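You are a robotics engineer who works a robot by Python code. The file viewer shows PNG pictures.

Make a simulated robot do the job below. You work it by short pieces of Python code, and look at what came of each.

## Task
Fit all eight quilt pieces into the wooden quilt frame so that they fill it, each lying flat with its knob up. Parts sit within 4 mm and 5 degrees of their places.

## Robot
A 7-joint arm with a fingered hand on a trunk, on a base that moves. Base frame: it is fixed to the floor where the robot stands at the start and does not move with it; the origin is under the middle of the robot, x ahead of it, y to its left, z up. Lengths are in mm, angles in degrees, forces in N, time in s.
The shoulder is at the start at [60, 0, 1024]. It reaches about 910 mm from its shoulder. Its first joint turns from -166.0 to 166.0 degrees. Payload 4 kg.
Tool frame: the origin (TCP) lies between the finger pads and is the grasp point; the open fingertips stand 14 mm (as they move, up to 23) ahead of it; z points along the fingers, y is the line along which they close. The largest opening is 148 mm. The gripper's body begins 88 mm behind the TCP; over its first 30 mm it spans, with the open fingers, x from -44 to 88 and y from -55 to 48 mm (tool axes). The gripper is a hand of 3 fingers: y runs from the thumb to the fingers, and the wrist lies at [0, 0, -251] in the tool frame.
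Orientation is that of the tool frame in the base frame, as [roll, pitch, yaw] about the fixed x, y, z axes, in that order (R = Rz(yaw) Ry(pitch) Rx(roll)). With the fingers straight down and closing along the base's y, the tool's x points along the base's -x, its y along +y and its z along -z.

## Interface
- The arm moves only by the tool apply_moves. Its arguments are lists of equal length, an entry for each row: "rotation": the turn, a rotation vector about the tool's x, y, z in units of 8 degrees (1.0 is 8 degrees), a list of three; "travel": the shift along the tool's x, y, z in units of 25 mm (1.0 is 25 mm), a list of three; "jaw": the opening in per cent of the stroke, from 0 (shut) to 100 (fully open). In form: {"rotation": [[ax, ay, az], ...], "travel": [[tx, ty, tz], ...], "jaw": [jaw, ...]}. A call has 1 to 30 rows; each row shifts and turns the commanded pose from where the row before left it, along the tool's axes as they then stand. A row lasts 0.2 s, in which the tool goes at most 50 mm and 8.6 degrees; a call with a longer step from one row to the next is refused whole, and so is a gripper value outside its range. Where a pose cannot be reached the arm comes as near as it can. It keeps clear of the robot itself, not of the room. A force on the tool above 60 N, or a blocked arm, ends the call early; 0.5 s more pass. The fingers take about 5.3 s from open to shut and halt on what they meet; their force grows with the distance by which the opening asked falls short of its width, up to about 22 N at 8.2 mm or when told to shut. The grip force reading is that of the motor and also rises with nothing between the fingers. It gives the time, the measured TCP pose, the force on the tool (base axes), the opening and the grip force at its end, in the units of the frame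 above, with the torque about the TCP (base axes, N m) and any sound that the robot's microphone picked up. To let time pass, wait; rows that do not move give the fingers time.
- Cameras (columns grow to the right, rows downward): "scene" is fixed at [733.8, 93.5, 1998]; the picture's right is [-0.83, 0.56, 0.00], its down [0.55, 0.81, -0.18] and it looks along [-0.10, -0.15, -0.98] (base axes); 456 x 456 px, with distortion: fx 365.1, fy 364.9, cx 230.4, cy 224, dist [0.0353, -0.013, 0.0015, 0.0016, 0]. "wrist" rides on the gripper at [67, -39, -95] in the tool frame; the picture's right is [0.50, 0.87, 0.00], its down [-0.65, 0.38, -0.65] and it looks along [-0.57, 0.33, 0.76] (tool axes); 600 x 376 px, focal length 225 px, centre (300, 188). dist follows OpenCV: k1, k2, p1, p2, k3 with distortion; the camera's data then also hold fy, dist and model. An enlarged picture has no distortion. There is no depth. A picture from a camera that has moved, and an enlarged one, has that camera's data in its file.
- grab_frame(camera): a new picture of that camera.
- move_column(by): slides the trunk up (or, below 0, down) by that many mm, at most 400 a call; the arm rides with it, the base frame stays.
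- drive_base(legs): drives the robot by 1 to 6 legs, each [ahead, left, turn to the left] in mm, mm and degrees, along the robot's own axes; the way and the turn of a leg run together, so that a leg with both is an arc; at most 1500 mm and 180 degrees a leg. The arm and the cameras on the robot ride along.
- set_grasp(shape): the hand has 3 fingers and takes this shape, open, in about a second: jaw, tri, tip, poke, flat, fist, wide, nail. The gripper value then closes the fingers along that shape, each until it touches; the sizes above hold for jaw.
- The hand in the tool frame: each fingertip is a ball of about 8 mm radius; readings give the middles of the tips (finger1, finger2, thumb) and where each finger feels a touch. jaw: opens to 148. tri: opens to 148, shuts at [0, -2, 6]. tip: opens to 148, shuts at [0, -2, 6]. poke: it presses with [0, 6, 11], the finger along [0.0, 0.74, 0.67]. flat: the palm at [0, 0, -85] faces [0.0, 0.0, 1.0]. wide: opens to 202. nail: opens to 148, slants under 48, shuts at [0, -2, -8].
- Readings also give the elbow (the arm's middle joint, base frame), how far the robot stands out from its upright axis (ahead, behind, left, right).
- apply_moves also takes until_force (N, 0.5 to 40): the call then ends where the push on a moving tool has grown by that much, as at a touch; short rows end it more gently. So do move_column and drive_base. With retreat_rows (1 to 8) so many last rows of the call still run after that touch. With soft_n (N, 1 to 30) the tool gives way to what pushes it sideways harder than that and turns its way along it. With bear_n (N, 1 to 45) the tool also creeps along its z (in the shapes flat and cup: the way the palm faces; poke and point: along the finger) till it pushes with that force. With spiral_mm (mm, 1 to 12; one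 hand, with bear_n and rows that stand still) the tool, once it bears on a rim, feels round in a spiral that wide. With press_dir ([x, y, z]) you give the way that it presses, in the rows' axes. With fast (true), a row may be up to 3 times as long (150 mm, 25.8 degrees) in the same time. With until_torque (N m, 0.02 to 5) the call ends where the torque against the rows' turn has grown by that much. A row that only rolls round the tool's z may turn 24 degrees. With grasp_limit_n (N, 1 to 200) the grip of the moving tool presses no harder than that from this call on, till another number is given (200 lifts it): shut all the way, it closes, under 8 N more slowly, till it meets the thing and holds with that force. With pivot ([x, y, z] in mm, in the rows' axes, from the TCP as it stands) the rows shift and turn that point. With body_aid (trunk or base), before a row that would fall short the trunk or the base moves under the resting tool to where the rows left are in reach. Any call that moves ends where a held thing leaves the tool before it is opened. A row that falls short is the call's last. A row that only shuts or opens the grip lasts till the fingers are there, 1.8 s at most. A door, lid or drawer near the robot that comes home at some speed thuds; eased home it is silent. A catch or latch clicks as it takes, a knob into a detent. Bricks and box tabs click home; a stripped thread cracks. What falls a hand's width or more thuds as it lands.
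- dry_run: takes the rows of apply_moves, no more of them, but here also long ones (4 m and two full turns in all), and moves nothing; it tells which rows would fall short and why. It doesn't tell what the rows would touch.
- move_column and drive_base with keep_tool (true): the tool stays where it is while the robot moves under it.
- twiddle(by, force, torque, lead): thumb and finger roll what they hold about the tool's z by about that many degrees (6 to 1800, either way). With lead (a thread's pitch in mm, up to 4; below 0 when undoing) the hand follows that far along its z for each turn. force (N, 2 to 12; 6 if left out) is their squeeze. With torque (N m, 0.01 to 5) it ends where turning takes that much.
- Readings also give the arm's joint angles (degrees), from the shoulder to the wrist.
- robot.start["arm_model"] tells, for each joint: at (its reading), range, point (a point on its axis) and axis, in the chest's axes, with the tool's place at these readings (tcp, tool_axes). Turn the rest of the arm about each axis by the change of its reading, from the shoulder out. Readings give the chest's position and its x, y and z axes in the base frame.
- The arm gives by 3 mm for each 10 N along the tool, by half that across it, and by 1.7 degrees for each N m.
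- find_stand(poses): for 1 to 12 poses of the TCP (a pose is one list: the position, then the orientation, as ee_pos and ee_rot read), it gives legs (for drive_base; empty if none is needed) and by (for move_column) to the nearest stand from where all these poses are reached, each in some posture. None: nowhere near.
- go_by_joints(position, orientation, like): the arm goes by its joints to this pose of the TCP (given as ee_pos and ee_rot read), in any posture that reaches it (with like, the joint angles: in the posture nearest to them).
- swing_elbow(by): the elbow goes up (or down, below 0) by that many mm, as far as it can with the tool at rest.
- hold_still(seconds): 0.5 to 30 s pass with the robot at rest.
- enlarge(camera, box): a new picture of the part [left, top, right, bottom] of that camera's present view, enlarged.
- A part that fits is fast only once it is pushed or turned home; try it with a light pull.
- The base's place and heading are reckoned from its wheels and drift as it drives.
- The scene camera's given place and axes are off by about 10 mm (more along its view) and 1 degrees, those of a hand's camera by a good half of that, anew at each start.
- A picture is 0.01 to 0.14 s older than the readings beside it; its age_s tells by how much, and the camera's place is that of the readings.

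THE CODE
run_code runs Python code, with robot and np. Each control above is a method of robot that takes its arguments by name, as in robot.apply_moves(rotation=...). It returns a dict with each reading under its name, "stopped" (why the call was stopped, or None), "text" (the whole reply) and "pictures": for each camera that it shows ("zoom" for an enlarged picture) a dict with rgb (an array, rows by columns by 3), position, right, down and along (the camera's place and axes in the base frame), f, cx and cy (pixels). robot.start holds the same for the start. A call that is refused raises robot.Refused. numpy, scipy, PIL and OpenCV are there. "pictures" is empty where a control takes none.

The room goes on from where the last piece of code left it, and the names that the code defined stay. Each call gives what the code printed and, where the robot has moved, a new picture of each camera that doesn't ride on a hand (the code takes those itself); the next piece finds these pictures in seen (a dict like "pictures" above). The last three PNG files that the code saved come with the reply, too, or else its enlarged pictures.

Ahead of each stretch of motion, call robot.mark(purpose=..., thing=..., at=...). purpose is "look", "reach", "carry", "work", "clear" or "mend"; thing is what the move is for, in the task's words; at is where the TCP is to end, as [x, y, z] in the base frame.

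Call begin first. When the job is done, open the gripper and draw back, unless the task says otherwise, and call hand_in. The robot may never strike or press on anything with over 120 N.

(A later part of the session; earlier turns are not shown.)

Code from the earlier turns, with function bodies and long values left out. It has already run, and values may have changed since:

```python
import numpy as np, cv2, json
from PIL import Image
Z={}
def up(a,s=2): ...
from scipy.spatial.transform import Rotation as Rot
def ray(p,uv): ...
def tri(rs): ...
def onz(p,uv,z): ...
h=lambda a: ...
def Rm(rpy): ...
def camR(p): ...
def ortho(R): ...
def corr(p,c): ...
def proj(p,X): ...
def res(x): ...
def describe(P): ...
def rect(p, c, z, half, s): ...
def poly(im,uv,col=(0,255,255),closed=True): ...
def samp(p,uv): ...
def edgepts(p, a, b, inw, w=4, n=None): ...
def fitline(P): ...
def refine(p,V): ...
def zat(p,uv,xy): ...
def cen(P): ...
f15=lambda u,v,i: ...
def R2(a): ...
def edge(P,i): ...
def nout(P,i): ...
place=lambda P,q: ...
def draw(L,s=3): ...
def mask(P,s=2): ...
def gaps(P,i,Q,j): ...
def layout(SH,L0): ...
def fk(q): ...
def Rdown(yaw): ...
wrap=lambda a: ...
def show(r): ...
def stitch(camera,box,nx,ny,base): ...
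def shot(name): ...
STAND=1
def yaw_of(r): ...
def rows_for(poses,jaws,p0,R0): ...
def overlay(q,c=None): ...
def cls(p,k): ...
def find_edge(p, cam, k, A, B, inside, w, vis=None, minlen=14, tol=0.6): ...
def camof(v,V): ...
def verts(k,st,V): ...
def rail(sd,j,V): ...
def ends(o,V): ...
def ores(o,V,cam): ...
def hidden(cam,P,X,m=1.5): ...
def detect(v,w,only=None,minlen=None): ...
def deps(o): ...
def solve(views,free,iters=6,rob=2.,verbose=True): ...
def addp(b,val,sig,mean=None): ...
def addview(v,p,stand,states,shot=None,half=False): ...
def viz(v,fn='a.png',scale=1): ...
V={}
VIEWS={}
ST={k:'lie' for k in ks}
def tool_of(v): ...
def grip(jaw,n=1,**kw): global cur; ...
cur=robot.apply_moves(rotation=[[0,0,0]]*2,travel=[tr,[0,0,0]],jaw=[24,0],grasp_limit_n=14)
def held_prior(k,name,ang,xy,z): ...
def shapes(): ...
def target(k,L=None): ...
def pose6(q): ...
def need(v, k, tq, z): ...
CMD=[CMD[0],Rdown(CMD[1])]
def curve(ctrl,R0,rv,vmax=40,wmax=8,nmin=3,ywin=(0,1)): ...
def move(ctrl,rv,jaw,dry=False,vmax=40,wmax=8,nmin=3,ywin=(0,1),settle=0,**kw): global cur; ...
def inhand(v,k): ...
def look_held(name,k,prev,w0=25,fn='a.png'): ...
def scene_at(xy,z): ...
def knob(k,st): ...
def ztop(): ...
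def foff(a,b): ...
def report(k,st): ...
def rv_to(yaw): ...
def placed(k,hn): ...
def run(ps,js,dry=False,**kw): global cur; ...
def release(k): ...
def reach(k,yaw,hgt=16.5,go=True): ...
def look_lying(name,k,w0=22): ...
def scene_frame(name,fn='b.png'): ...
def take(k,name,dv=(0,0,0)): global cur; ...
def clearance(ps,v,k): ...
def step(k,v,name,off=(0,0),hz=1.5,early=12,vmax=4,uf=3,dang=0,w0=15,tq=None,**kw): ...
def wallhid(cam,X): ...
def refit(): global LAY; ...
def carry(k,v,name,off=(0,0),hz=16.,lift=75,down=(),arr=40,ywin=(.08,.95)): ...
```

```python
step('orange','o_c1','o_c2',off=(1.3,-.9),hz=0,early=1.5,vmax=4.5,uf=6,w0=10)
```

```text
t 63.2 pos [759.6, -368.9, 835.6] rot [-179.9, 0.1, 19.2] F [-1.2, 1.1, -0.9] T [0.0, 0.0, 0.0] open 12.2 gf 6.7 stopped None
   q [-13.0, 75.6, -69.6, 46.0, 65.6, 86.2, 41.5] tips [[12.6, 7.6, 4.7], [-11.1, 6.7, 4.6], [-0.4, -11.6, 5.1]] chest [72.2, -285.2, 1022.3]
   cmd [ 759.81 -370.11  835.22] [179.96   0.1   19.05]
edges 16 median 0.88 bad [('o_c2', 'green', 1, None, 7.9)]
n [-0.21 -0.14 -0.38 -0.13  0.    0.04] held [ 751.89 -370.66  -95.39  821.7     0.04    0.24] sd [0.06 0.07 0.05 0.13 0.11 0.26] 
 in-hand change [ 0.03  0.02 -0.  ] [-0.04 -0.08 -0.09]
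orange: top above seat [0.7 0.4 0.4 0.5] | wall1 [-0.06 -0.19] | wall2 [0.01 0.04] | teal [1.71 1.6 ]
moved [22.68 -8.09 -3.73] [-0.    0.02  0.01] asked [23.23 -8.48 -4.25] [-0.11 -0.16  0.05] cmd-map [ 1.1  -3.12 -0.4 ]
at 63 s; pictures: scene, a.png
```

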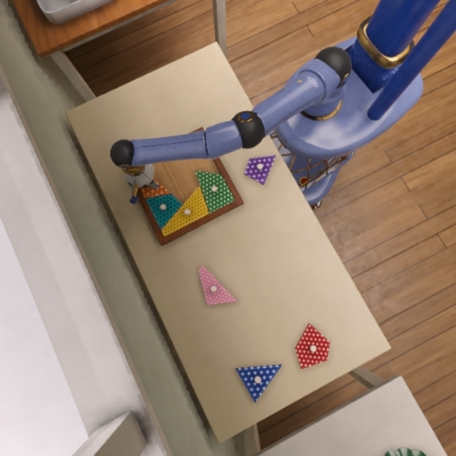

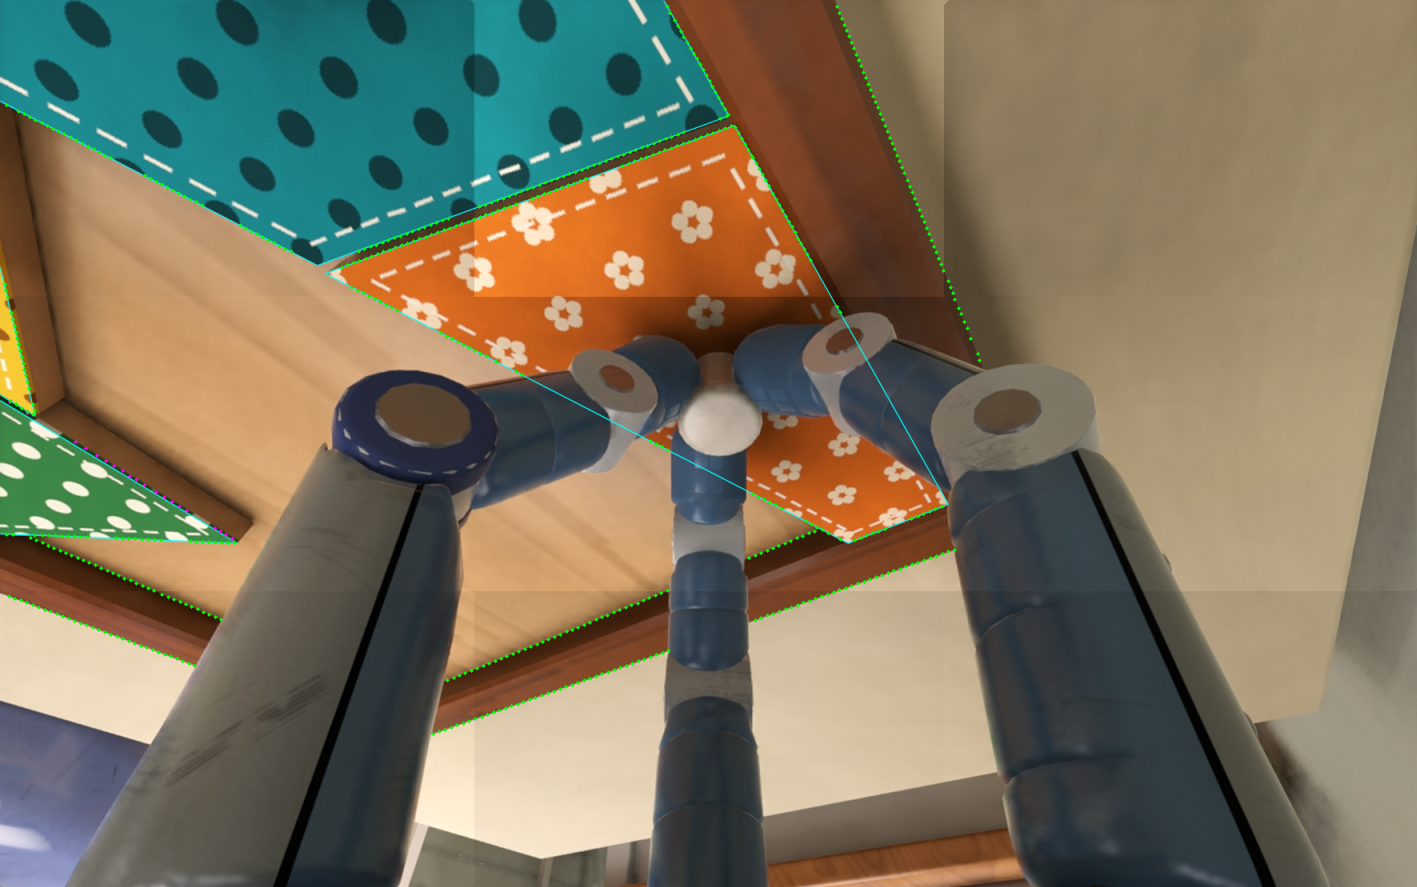

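```python
placed('orange','h_o_c2')
zt=V['zp'][0]-8.6
a,b=onz(corr(Z['tr'],V['cs']),(228,224),zt)[:2],onz(corr(Z['tl'],V['cs']),(238,230),zt)[:2]
tv=(b-a)/np.linalg.norm(b-a);tn=np.array([tv[1],-tv[0]]);print(a,b,tn,tn@a,V['d1'])
Snow=np.array(cur['chest position'][:2])+[60,0.3]+V['d1'][:2];print('shoulder u,v now',tn@Snow-tn@a,tv@Snow)
for nm,v in [('A',235),('A',250),('B',-45),('B',-52)]:
    S=tn*(tn@a-189)+tv*v;print(nm,S-[60,0],'leg',R2(-.3)@(S-Snow))
    print('  ',{k:(round(np.linalg.norm(knob(k,'lie')[:2]-S)),round(np.linalg.norm(cen(place(shapes()[k],target(k)))-S))) for k in ['blue','pink','purple','red']})
z=robot.enlarge(camera='scene',box=[232,80,308,156])['pictures']['zoom'];Image.fromarray(z['rgb']).save('a.png')
```

```text
[ 269.74 -686.27] [421.78 498.6 ] [ 0.99 -0.13] 354.8935757632004 [-0.41  2.71  0.01]
shoulder u,v now -188.2607898691358 -263.11900199567543
A [134.45 211.97] leg [ 65.25 493.83]
   {'blue': (631, 788), 'pink': (603, 661), 'purple': (473, 729), 'red': (453, 698)}
A [136.36 226.85] leg [ 67.24 508.69]
   {'blue': (626, 798), 'pink': (605, 673), 'purple': (486, 740), 'red': (447, 708)}
B [ 98.82 -65.75] leg [ 28.16 216.29]
   {'blue': (769, 633), 'pink': (624, 485), 'purple': (296, 554), 'red': (630, 559)}
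B [ 97.93 -72.69] leg [ 27.23 209.36]
   {'blue': (773, 630), 'pink': (626, 482), 'purple': (293, 551), 'red': (635, 557)}
at 63 s; pictures: a.png
```

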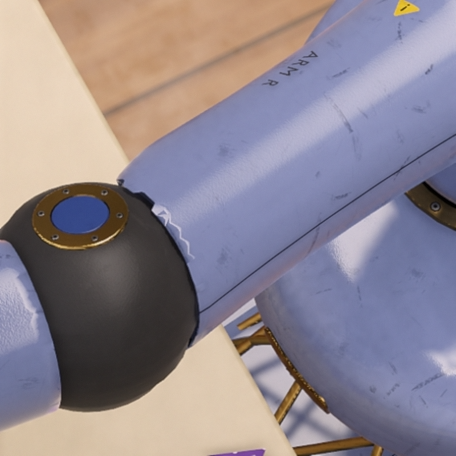

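```python
robot.mark(purpose='clear',thing='orange quilt piece',at=[float(x) for x in CMD[0]+[-8,0,62]])
run([(CMD[0]+[x,0,z],CMD[1]) for x,z in((0,.3),(0,.9),(0,1.8),(0,4),(0,12),(0,30),(-4,50),(-8,62))],[26]*8)
def drive(leg):
    global cur,STAND
    old=cur;cur=robot.drive_base(legs=[leg]);print(cur['text'])
    A0,A1=np.array(old['chest axes']).T,np.array(cur['chest axes']).T
    D=Rot.from_euler('z',np.arctan2(A1[1,0],A1[0,0])-np.arctan2(A0[1,0],A0[0,0])).as_matrix()
    z=CMD[0][2];CMD[0]=D@(CMD[0]-old['chest position'])+cur['chest position'];CMD[0][2]=z;CMD[1]=D@CMD[1]
    STAND+=1;addp('d%d'%STAND,V['d%d'%(STAND-1)],[10,10,1]);print('cmd',CMD[0])
if not cur['stopped']:
    robot.mark(purpose='reach',thing='blue quilt piece',at=[float(x) for x in knob('blue','lie')+[0,0,16]])
    drive([62,491,0])
    scene_frame('SF4')
    addview('s2',shot('s2'),STAND,ST)
    for w_ in(50,15,3):detect('s2',w_);solve(['s2'],['n_s2','d2'],verbose=w_==3)
    print(V['d2'],V['n_s2'],'cmd-map',CMD[0]-tool_of('s2')[0]);viz('s2','a.png',.7)
```

```text
t 66.3 pos [749.8, -369.7, 898.1] rot [-180.0, 0.0, 19.2] F [0.2, 0.5, 0.4] T [-0.02, -0.02, 0.01] open 40.6 gf 0.0 stopped None
   q [-13.8, 71.1, -73.5, 46.1, 65.2, 92.0, 41.1] tips [[24.5, 14.0, 4.9], [-24.0, 13.7, 5.0], [-0.1, -27.1, 6.3]] chest [73.3, -283.4, 1024.5]
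   cmd [ 751.81 -370.11  897.22] [179.96   0.1   19.05]
time_s: 69.4
ee_pos: [809.8, 146.0, 898.2]
ee_rot: [-179.9, 0.1, 20.0]
wrist_force: [0.1, 0.8, -0.8]
ft_torque: [0.0, 0.01, -0.01]
opening: 40.6
gripper_force: 0.0
shape: jaw
fingertips: [[24.5, 14.0, 4.9], [-24.0, 13.7, 5.0], [-0.1, -27.1, 6.3]]
joint angles: [-13.7, 71.1, -73.5, 45.7, 65.2, 92.1, 41.3]
elbow: [510.6, 271.2, 1123.7]
trunk travel left (down, up): [-459.0, 131.0]
robot x, y, heading: [131.6, 224.6, 1.1]
stands out: [755.0, 332.0, 319.0, 313.0]
chest position: [131.0, 223.3, 1024.0]
chest axes: [[0.9999, 0.0166, -0.0001], [-0.0166, 0.9999, -0.0006], [0.0, 0.0006, 1.0]]
cmd [810.47 144.46 897.22]
edges 23 median 0.75 bad [('SF4', 'teal', 0, None, 8.1)]
green: top above seat [0. 0. 0. 0.] | wall0 [-0.18 -0.12] | wall3 [0.07 0.07] | yellow [2.1  2.02]
orange: top above seat [0. 0. 0. 0.] | wall1 [-0.03 -0.1 ] | wall2 [-0.05 -0.01] | teal [2.03 1.97]
teal: top above seat [0. 0. 0. 0.] | wall1 [0.05 0.06] | orange [1.97 2.03] | yellow [0.98 0.81]
yellow: top above seat [0. 0. 0. 0.] | wall0 [0.  0.2] | wall1 [-0.11 -0.08] | teal [0.81 0.98] | green [2.02 2.1 ]
edges 11 median 0.65 bad [('s2', 'green', 1, None, 4.1)]
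[-0.9  -5.06  0.21] [-0.   -0.02 -0.2  -0.07  0.06  0.  ] cmd-map [ 3.48  3.22 -0.92]
at 69 s; pictures: scene, b.png, a.png
```

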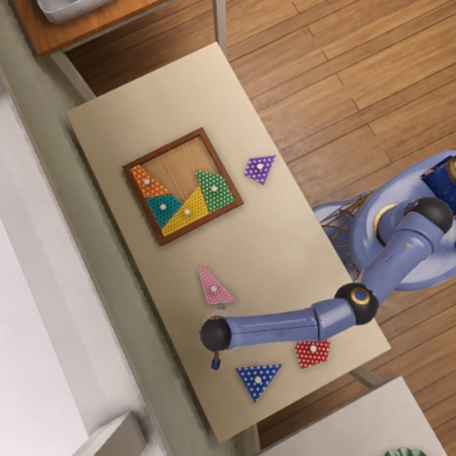

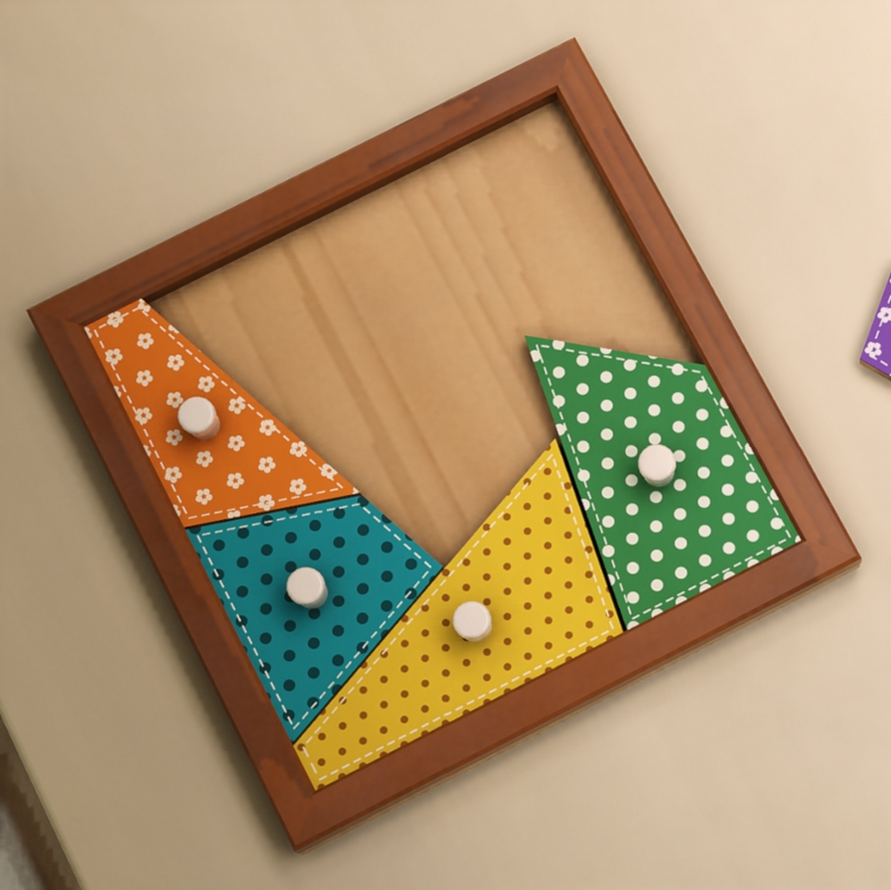

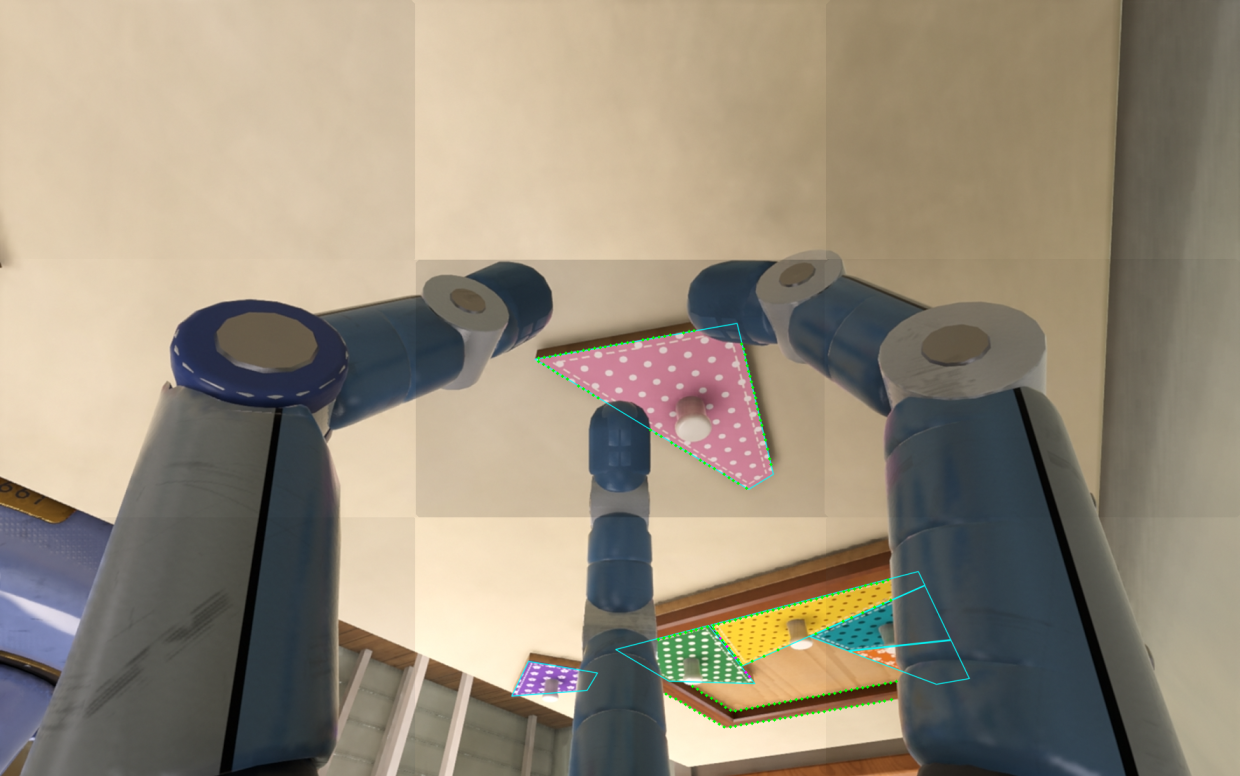

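```python
OFF=np.array([4.0,3.4,-.7])
def reach(k,yaw,hgt=16,rise=30):
    t=knob(k,'lie')+OFF+[0,0,hgt];a=t+[0,0,24]
    ps=curve([CMD[0]]+([CMD[0]+[0,0,rise]] if rise else [])+[a+[0,0,45],a+[0,0,35],a],CMD[1],rv_to(yaw),42,8)
    ps+=[(t+[0,0,z],ps[-1][1]) for z in(13,5,0,0)]
    if run(ps,[26]*len(ps),dry=True):
        robot.mark(purpose='reach',thing=k+' quilt piece',at=[float(x) for x in t]);run(ps,[26]*len(ps));return True
if reach('blue',88,rise=0):look_lying('b_down','blue')
```

```text
15 every row is in reach
t 72.7 pos [815.1, 344.5, 827.8] rot [180.0, -0.2, 88.4] F [0.2, 0.1, 0.4] T [0.03, 0.0, 0.0] open 40.6 gf 0.1 stopped None
   q [-30.0, 75.4, -65.8, 45.1, 62.8, 84.1, -8.0] tips [[24.5, 14.0, 4.9], [-24.0, 13.7, 5.0], [-0.1, -27.1, 6.3]] chest [131.5, 221.6, 1022.3]
   cmd [816.64 341.93 824.31] [180.   0.  88.]
edges 6 median 1.06 bad []
n [-0.01 -1.85  0.15 -0.03  0.03 -0.  ] knob-tool [  0.56   0.86 -16.87] cmd-map [ 4.56  4.26 -1.57]
at 73 s; pictures: scene, a.png
```

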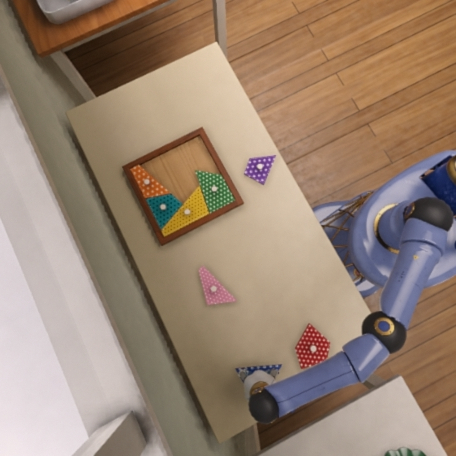

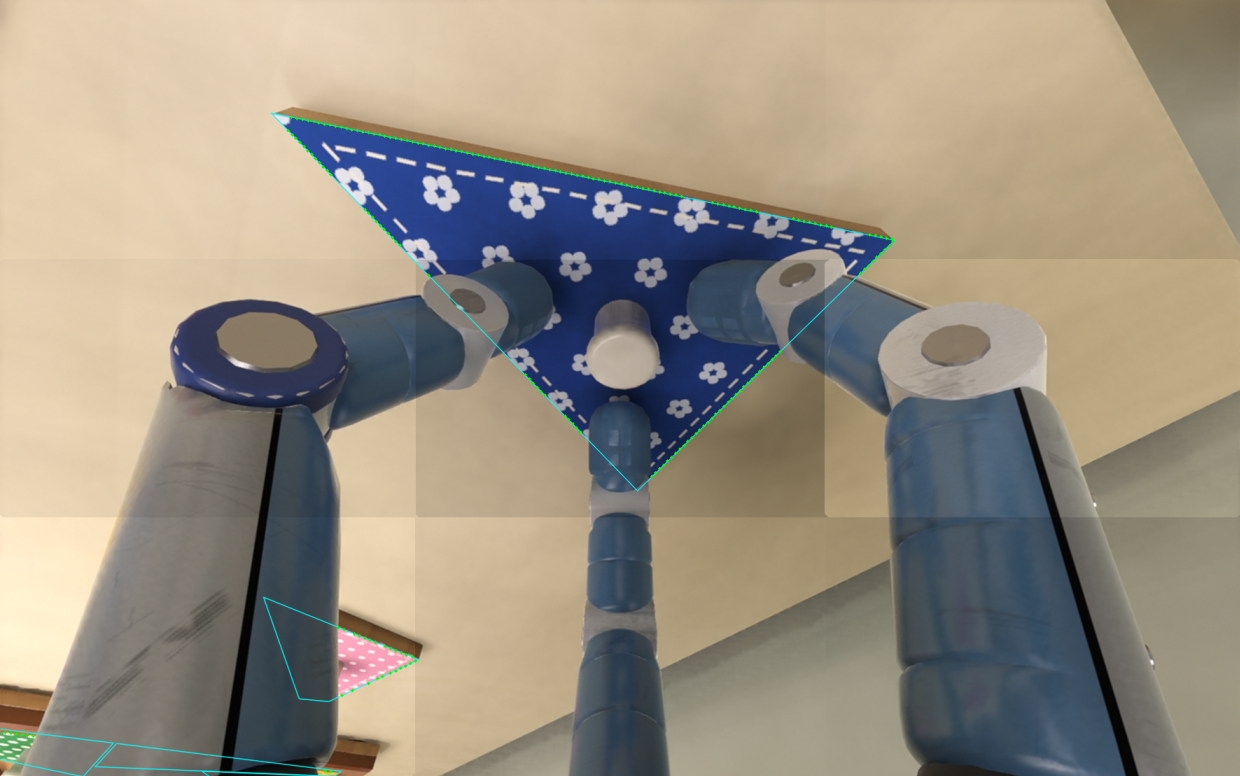

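```python
take('blue','b_grip')
if cur['gripper_force']>5 and np.abs(V['h_b_grip'][4:]).max()<4:
    tb=cen(place(shapes()['blue'],target('blue')))
    robot.mark(purpose='carry',thing='blue quilt piece',at=[float(tb[0]),float(tb[1]),835])
    run([(CMD[0]+[x,y,z],CMD[1]) for x,y,z in((0,0,6),(0,0,18),(0,-3,36),(0,-12,52),(0,-22,60))],[0]*5)
    if not cur['stopped']:
        drive([-36,-287,0])
        name='s3';q=shot(name);hn='h_s3';addview(name,q,STAND,{k:s for k,s in ST.items() if k!='blue'})
        for w_ in(50,15,3):detect(name,w_);solve([name],['n_s3','d3'],verbose=w_==3)
        print(V['d3'],V['n_s3'],'cmd-map',CMD[0]-tool_of('s3')[0]);viz('s3','b.png',.7)
```

```text
t 74.7 pos [815.2, 344.5, 827.8] rot [179.9, -0.2, 88.4] F [0.0, 0.3, 0.5] T [-0.01, -0.02, 0.0] open 13.9 gf 7.3 stopped None
   q [-30.0, 75.4, -65.8, 45.2, 62.8, 84.1, -8.0] tips [[12.7, 6.7, 4.9], [-10.5, 5.8, 4.9], [-0.5, -12.3, 5.0]] chest [131.5, 221.6, 1022.3]
   cmd [816.64 341.93 824.31] [180.   0.  88.]
touch [[8.0, 5.3, 4.3], [-6.1, 4.1, 3.4], [0.2, -6.5, 3.6]]
edges 6 median 0.04 bad []
change [ 0.48  1.41 -1.11  3.3   0.1  -0.56] knob-tool [  0.68   0.79 -13.98]
t 76.1 pos [814.4, 321.4, 885.9] rot [179.9, -0.3, 88.4] F [-0.1, -0.4, -0.4] T [0.02, 0.0, 0.04] open 13.4 gf 7.4 stopped None
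   q [-27.2, 70.3, -66.1, 42.7, 59.7, 89.3, -8.5] tips [[12.7, 6.7, 4.9], [-10.5, 5.8, 4.9], [-0.5, -12.3, 5.0]] chest [131.6, 221.6, 1022.3]
   cmd [816.64 319.93 884.31] [180.   0.  88.]
time_s: 78.3
ee_pos: [780.4, 31.8, 886.4]
ee_rot: [180.0, -0.2, 88.4]
wrist_force: [-0.2, -0.1, -0.5]
ft_torque: [-0.06, 0.04, 0.03]
opening: 14.0
gripper_force: 6.9
shape: jaw
fingertips: [[12.7, 6.7, 4.9], [-11.9, 6.0, 3.9], [-0.5, -12.3, 5.0]]
touch: [[8.0, 4.0, 3.6], [-6.2, 4.3, 3.8], [-0.4, -6.9, 5.0]]
joint angles: [-27.4, 70.3, -66.1, 43.0, 59.7, 89.2, -8.6]
elbow: [455.1, 56.2, 1127.4]
trunk travel left (down, up): [-459.0, 131.0]
robot x, y, heading: [95.3, -71.1, 1.2]
stands out: [735.0, 328.0, 326.0, 325.0]
chest position: [96.2, -68.7, 1023.3]
chest axes: [[0.9999, 0.0163, -0.0005], [-0.0163, 0.9999, -0.0009], [0.0005, 0.0009, 1.0]]
cmd [781.27  29.42 884.31]
edges 14 median 0.46 bad []
[ 2.17 -0.34  0.28] [ 0.01  0.01 -0.43  0.07  0.02  0.  ] cmd-map [ 0.16 -2.11 -1.3 ]
at 78 s; pictures: scene, a.png, b.png
```

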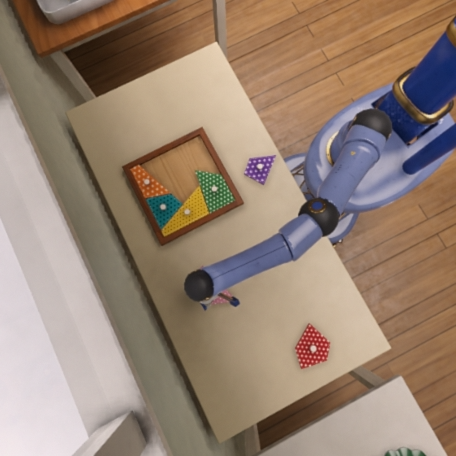

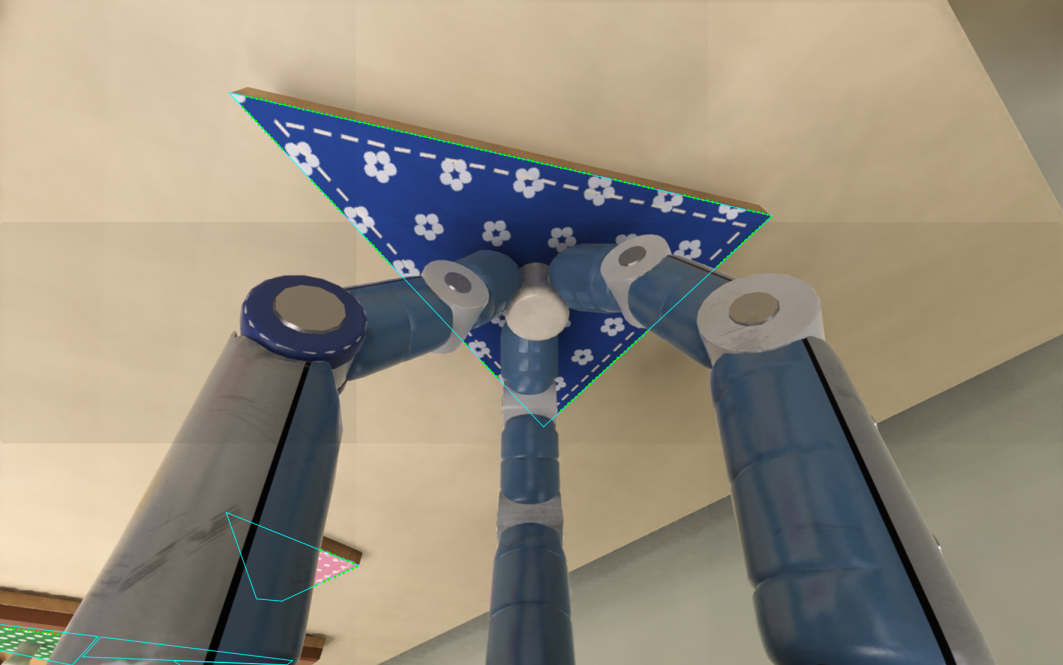

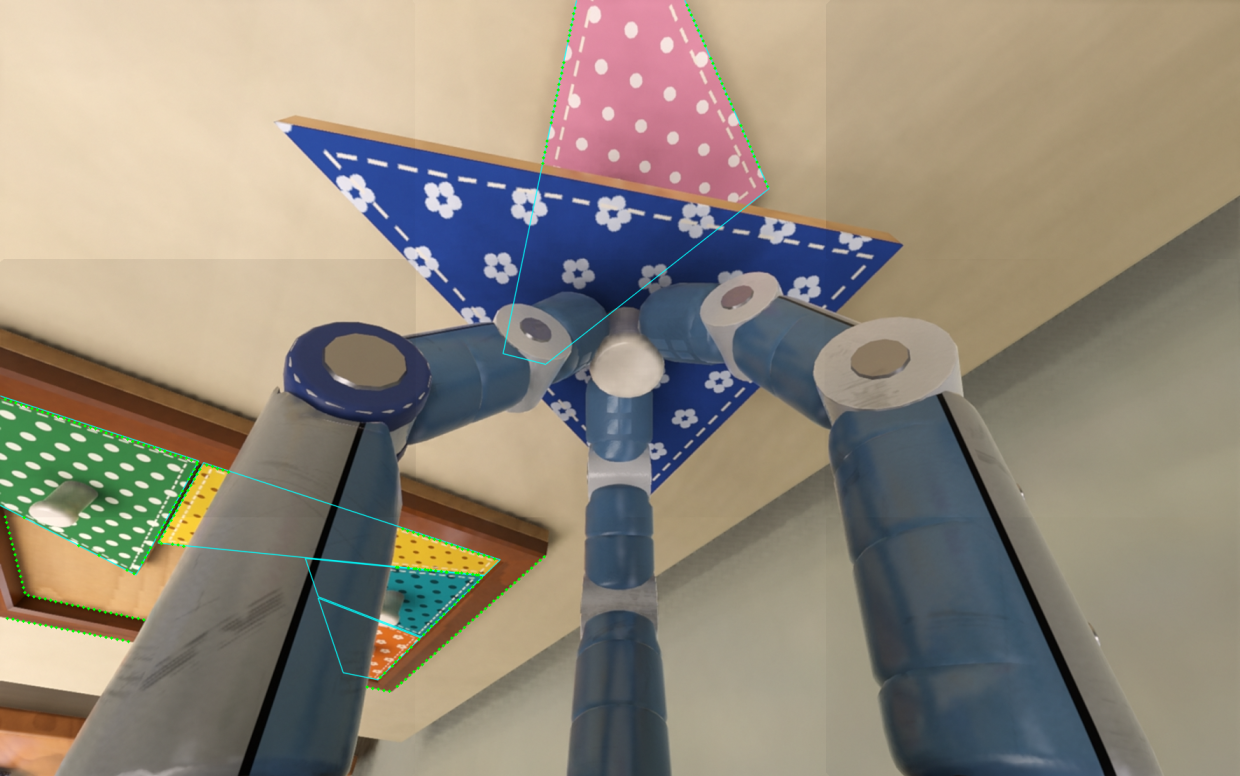

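```python
refit()
look_held('b_c0','blue','b_grip');print('cmd-map',CMD[0]-tool_of('b_c0')[0])
carry('blue','b_c0','b_c1',off=(-9,5),down=(5,9,12),hz=17,lift=8,arr=60)
```

```text
edges 493 median 0.49 bad [('Sfc2', 'frame', 0, 1, 6.2), ('Sfc3', 'frame', 0, 1, 5.4), ('Wframe', 'pink', 2, None, 4.2), ('Wfar', 'red', 2, None, 5.4), ('Sg_c1', 'frame', 3, 4, 5.4), ('SF3', 'teal', 2, None, 5.6), ('SF4', 'teal', 0, None, 4.8), ('SF4', 'teal', 2, None, 5.9)]
cw [ 0.28  3.42  8.16  0.27 -0.01  0.1 ]
zp [808.97]
fp [ 668.26 -300.52   -6.57]
fd [151.9  130.42   1.98   3.23   3.4   14.17   2.31   1.86   1.66]
ct [0.17]
dz [12.2]
gap,half [  0.93 129.83] rms 0.05631150860832462 sd [0.07 0.06]
edges 17 median 0.28 bad []
n [ 0.01  0.01 -0.34  0.08 -0.    0.  ] held [791.32  45.72   0.57 871.89  -1.13  -1.12] sd [0.42 0.11 0.23 0.23 0.32 0.63] 
 in-hand change [ 0.32  0.03 -0.27] [-1.52 -0.77 -1.99]
cmd-map [ 0.15 -2.36 -1.4 ]
turn [  1.78  -0.06 -94.06] clear (20.7, 13, 'orange')
21 every row is in reach
t 82.5 pos [692.1, -385.2, 837.6] rot [-178.7, -1.0, -5.6] F [0.1, 1.2, -0.2] T [0.03, 0.02, -0.03] open 13.4 gf 7.3 stopped None
   q [7.9, 75.0, -72.1, 52.3, 69.0, 86.1, 39.4] tips [[12.7, 6.7, 4.9], [-11.6, 5.2, 5.1], [-0.5, -12.3, 5.0]] chest [96.6, -67.9, 1023.2]
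   cmd [ 690.23 -385.64  838.52] [-178.84   -1.09   -6.1 ]
edges 21 median 0.8 bad []
n [ 1.04 -0.08 -0.95 -0.07 -0.02 -0.  ] held [ 707.75 -396.34  -94.94  824.29    0.8     0.13] sd [0.06 0.44 0.23 0.18 0.7  0.26] 
 in-hand change [-0.34  0.76  0.07] [0.5  0.12 1.64]
blue: top above seat [2.9 4.4 2.5] | wall2 [3.15 6.03] | orange [4.19 7.52]
cmd-map [-4.49 -0.84  0.26]
at 83 s; pictures: scene, a.png
```

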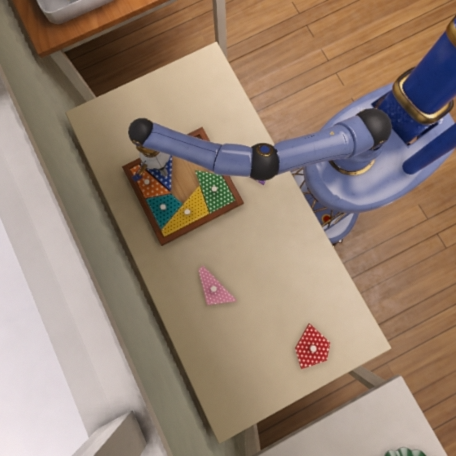

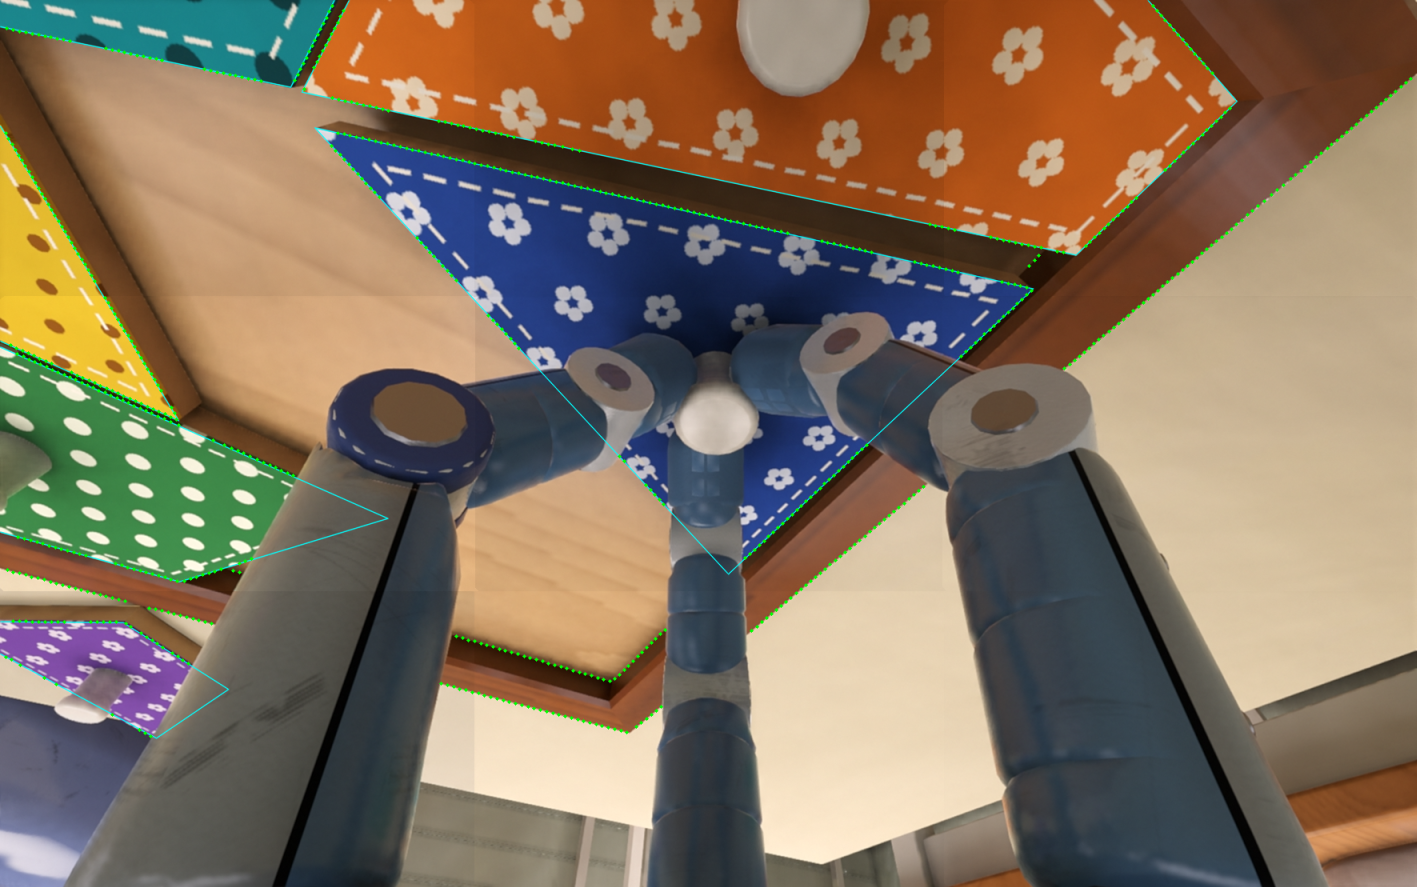

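```python
step('blue','b_c1','b_c2',off=(2.1,-1.1),hz=0,early=1.5,vmax=3,uf=6,w0=12)
```

```text
t 84.3 pos [699.7, -389.7, 835.0] rot [-179.2, -1.2, -4.6] F [-0.4, 0.3, 0.0] T [-0.02, 0.02, -0.04] open 12.9 gf 7.3 stopped None
   q [9.5, 76.0, -71.7, 48.5, 68.8, 86.0, 40.4] tips [[12.7, 6.7, 4.9], [-11.6, 5.2, 5.1], [-0.7, -11.0, 4.7]] chest [96.6, -67.9, 1023.2]
   cmd [ 698.1  -391.47  835.21] [-179.62   -1.3    -4.65]
edges 22 median 0.89 bad []
n [-0.47  1.09  0.16  0.03  0.09  0.07] held [ 715.41 -401.27  -93.56  821.29   -0.1    -0.  ] sd [0.07 0.46 0.24 0.18 0.71 0.28] 
 in-hand change [-0.32 -0.04  0.31] [-0.21  0.06 -0.34]
blue: top above seat [ 0.2 -0.   0.2] | wall2 [0.09 0.25] | orange [0.13 0.11]
moved [ 7.73 -5.07 -2.84] [-0.67 -0.09  1.04] asked [ 7.87 -5.83 -3.31] [-0.8  -0.14  1.43] cmd-map [-4.35 -1.59 -0.21]
at 84 s; pictures: scene, a.png
```

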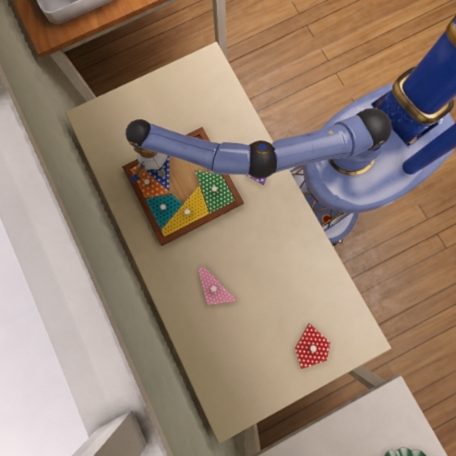

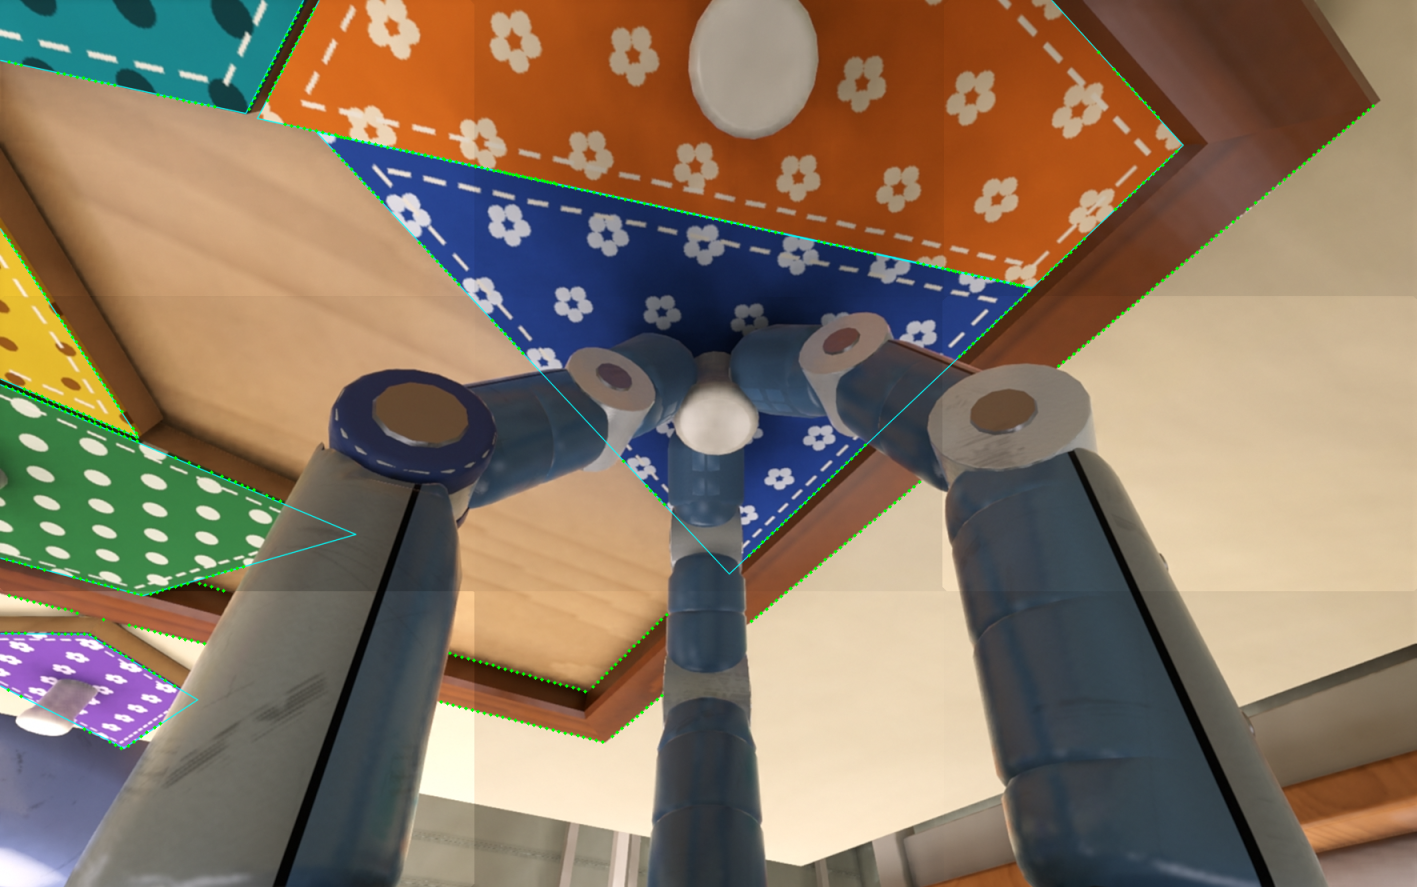

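```python
placed('blue','h_b_c2')
def off_at(p): return np.array([.15+.0107*(p[1]-30),-2.3-.0107*(p[0]-780),-.9])
def need(v,k,tq,z):
    pp,Rp=pose6(V[VIEWS[v]['states'][k]]);pg,Rg=pose6(np.r_[tq,z,0,0]);pt,Rt=tool_of(v)
    D=Rg@Rp.T;Rd=Rot.from_euler('z',.55,degrees=True).as_matrix()
    return Rd.T@(D@(pt-pp)+pg-pt),np.degrees(Rot.from_matrix(D).as_rotvec())
OFF=off_at(knob('pink','lie'))
release('blue')
if not cur['stopped'] and reach('pink',32,15.7):
    scene_frame('SF5');look_lying('k_down','pink')
```

```text
t 87.2 pos [700.1, -392.0, 863.4] rot [-179.2, -1.2, -4.6] F [0.4, -0.1, 0.3] T [0.01, -0.01, -0.03] open 39.5 gf 0.0 stopped None
   q [10.6, 73.8, -71.9, 46.1, 67.3, 88.5, 41.6] tips [[23.3, 13.9, 6.3], [-24.3, 14.0, 5.5], [-0.1, -27.0, 5.4]] chest [96.6, -67.9, 1023.2]
   cmd [ 698.1  -391.47  863.21] [-179.62   -1.3    -4.65]
17 every row is in reach
t 90.8 pos [771.7, 43.6, 825.7] rot [-180.0, -0.2, 32.0] F [-0.1, -0.8, 0.5] T [-0.05, 0.01, 0.03] open 39.1 gf 0.2 stopped None
   q [-33.0, 76.0, -71.0, 51.3, 67.3, 84.4, 44.0] tips [[23.3, 13.9, 6.3], [-24.3, 14.0, 5.5], [-0.1, -27.0, 5.4]] chest [96.7, -67.8, 1023.1]
   cmd [773.42  40.48 823.77] [180.   0.  32.]
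edges 26 median 0.77 bad [('SF5', 'teal', 2, None, 7.3)]
green: top above seat [0. 0. 0. 0.] | wall0 [-0.23 -0.15] | wall3 [0.05 0.07] | yellow [2.04 2.04]
orange: top above seat [0. 0. 0. 0.] | wall1 [-0.07 -0.07] | wall2 [-0.1  -0.05] | blue [0.31 0.27] | teal [1.45 1.41]
teal: top above seat [0. 0. 0. 0.] | wall1 [-0.05 -0.04] | orange [1.41 1.45] | yellow [1.53 1.33]
yellow: top above seat [0. 0. 0. 0.] | wall0 [0.02 0.2 ] | wall1 [-0.12 -0.09] | teal [1.33 1.53] | green [2.04 2.04]
blue: top above seat [0. 0. 0.] | wall2 [0.   0.25] | orange [0.27 0.31]
edges 13 median 0.62 bad [('k_down', 'teal', 3, None, 5.4)]
n [-0.8   0.37 -0.8  -0.09 -0.05 -0.01] knob-tool [  0.15  -1.37 -16.42] cmd-map [ 0.43 -3.6  -1.62]
at 91 s; pictures: scene, b.png, a.png
```

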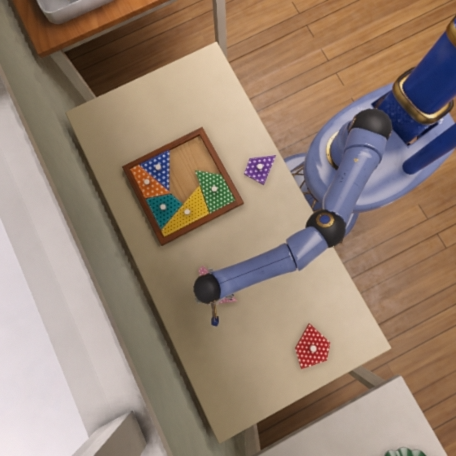

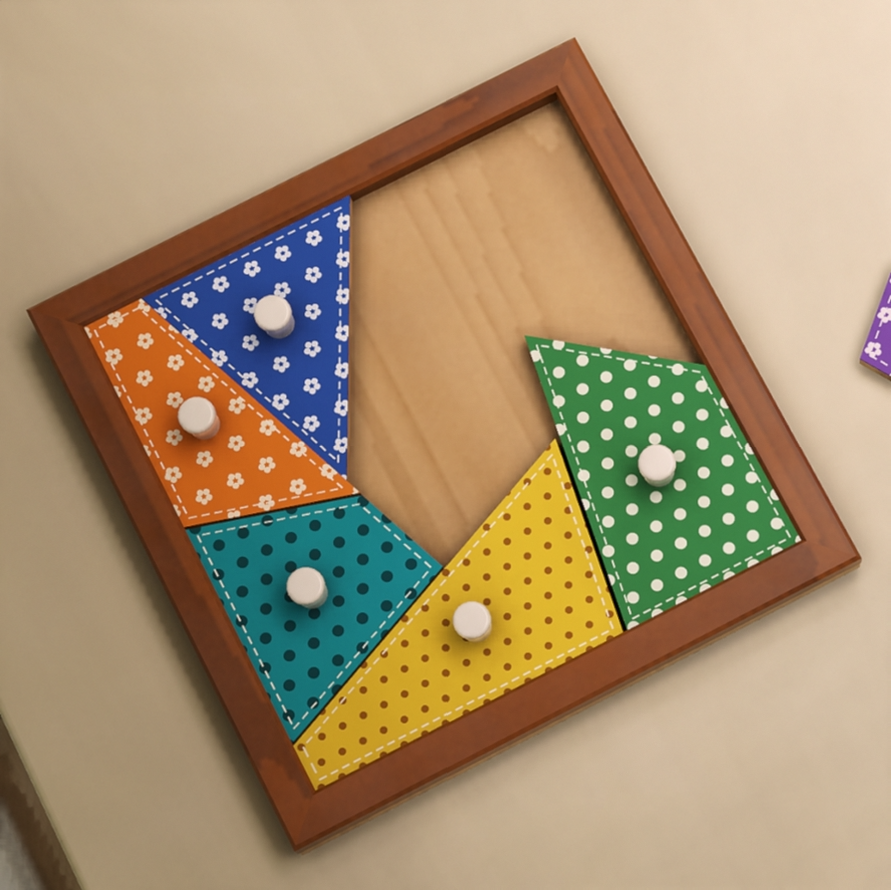

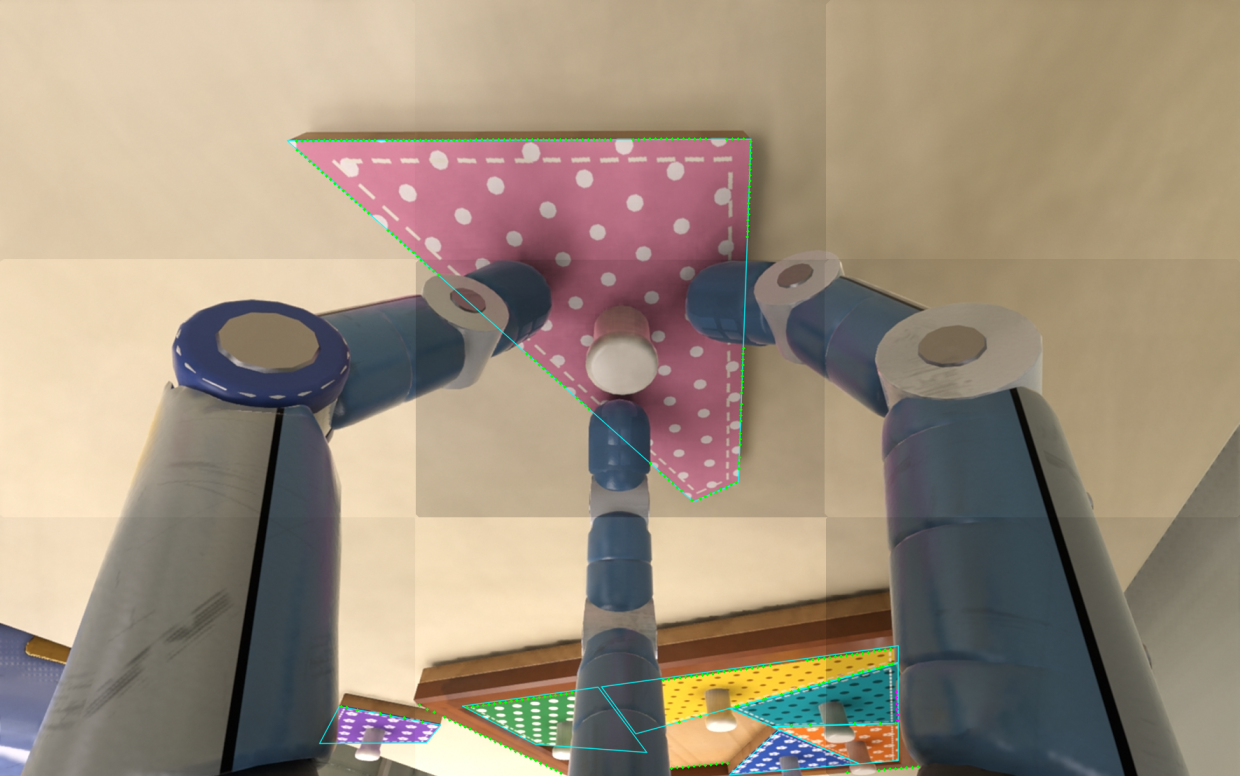

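```python
take('pink','k_grip');refit()
if cur['gripper_force']>5 and np.abs(V['h_k_grip'][4:]).max()<3:
    carry('pink','k_grip','k_c1',off=(0,0),hz=15.5,lift=90,arr=60)
```

```text
t 92.6 pos [771.6, 43.4, 825.7] rot [-180.0, -0.2, 32.0] F [0.0, -0.8, -0.6] T [-0.01, -0.02, 0.02] open 12.7 gf 6.9 stopped None
   q [-33.0, 76.0, -71.0, 51.3, 67.3, 84.4, 44.0] tips [[13.6, 7.6, 5.9], [-12.1, 6.8, 5.6], [0.1, -11.2, 5.0]] chest [96.6, -67.7, 1023.1]
   cmd [773.42  40.48 823.77] [180.   0.  32.]
touch [[8.1, 4.7, 3.8], [-7.1, 5.1, 4.3], [0.5, -5.0, 4.8]]
edges 13 median 2.97 bad [('k_grip', 'green', 3, None, 6.7), ('k_grip', 'teal', 0, None, 4.0), ('k_grip', 'purple', 2, None, 4.2), ('k_grip', 'yellow', 2, None, 4.0), ('k_grip', 'frame', 2, 2, 4.1)]
change [ 0.2  -0.66 -1.55  2.77  0.52 -0.93] knob-tool [  1.89  -2.08 -14.3 ]
edges 603 median 0.51 bad [('Sfc2', 'frame', 0, 1, 6.3), ('Sfc3', 'frame', 0, 1, 5.5), ('Wframe', 'pink', 2, None, 4.2), ('Wfar', 'red', 2, None, 5.5), ('Sg_c1', 'frame', 3, 4, 5.2), ('SF3', 'teal', 2, None, 5.5), ('o_c2', 'green', 1, None, 5.6), ('SF4', 'teal', 0, None, 4.4), ('SF4', 'teal', 2, None, 5.8), ('s2', 'green', 1, None, 4.6), ('SF5', 'teal', 0, None, 4.3), ('SF5', 'teal', 2, None, 5.9), ('k_grip', 'teal', 0, None, 8.2), ('k_grip', 'purple', 2, None, 9.1), ('k_grip', 'blue', 0, None, 13.8)]
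cw [ 0.25  3.42  8.18  0.27 -0.01  0.12]
zp [809.02]
fp [ 668.33 -300.59   -6.57]
fd [151.93 130.43   1.95   3.22   3.39  14.13   2.33   1.8    1.69]
ct [0.16]
dz [12.22]
gap,half [  0.82 129.78] rms 0.06067555549340713 sd [0.07 0.07]
turn [ -0.49   0.88 -15.61] clear (np.float64(32.8), 11, 'green')
17 every row is in reach
t 96.1 pos [555.5, -339.0, 848.9] rot [179.9, 0.9, 17.0] F [0.5, 0.6, 0.0] T [0.02, -0.02, 0.02] open 13.1 gf 6.8 stopped None
   q [-11.4, 61.9, -75.5, 97.1, 61.8, 73.8, -3.8] tips [[12.7, 8.1, 4.2], [-12.1, 6.8, 5.6], [0.1, -11.2, 5.0]] chest [96.5, -67.9, 1023.2]
   cmd [ 555.67 -338.3   848.85] [179.92   1.    16.39]
edges 15 median 0.68 bad [('k_c1', 'blue', 0, None, 6.9)]
n [-0.26 -1.05  0.57 -0.03  0.05 -0.02] held [ 569.73 -337.88  -16.38  835.46    0.48    0.25] sd [0.06 0.14 0.08 0.2  0.13 0.44] 
 in-hand change [ 0.03 -0.16 -0.3 ] [0.45 0.   0.21]
pink: top above seat [13.7 15.  14.1 13.6] | wall2 [-1.45 -1.61] | wall3 [1.71 0.6 ] | green [2.8  2.35]
cmd-map [-3.57  0.89 -0.62]
at 96 s; pictures: scene, a.png
```

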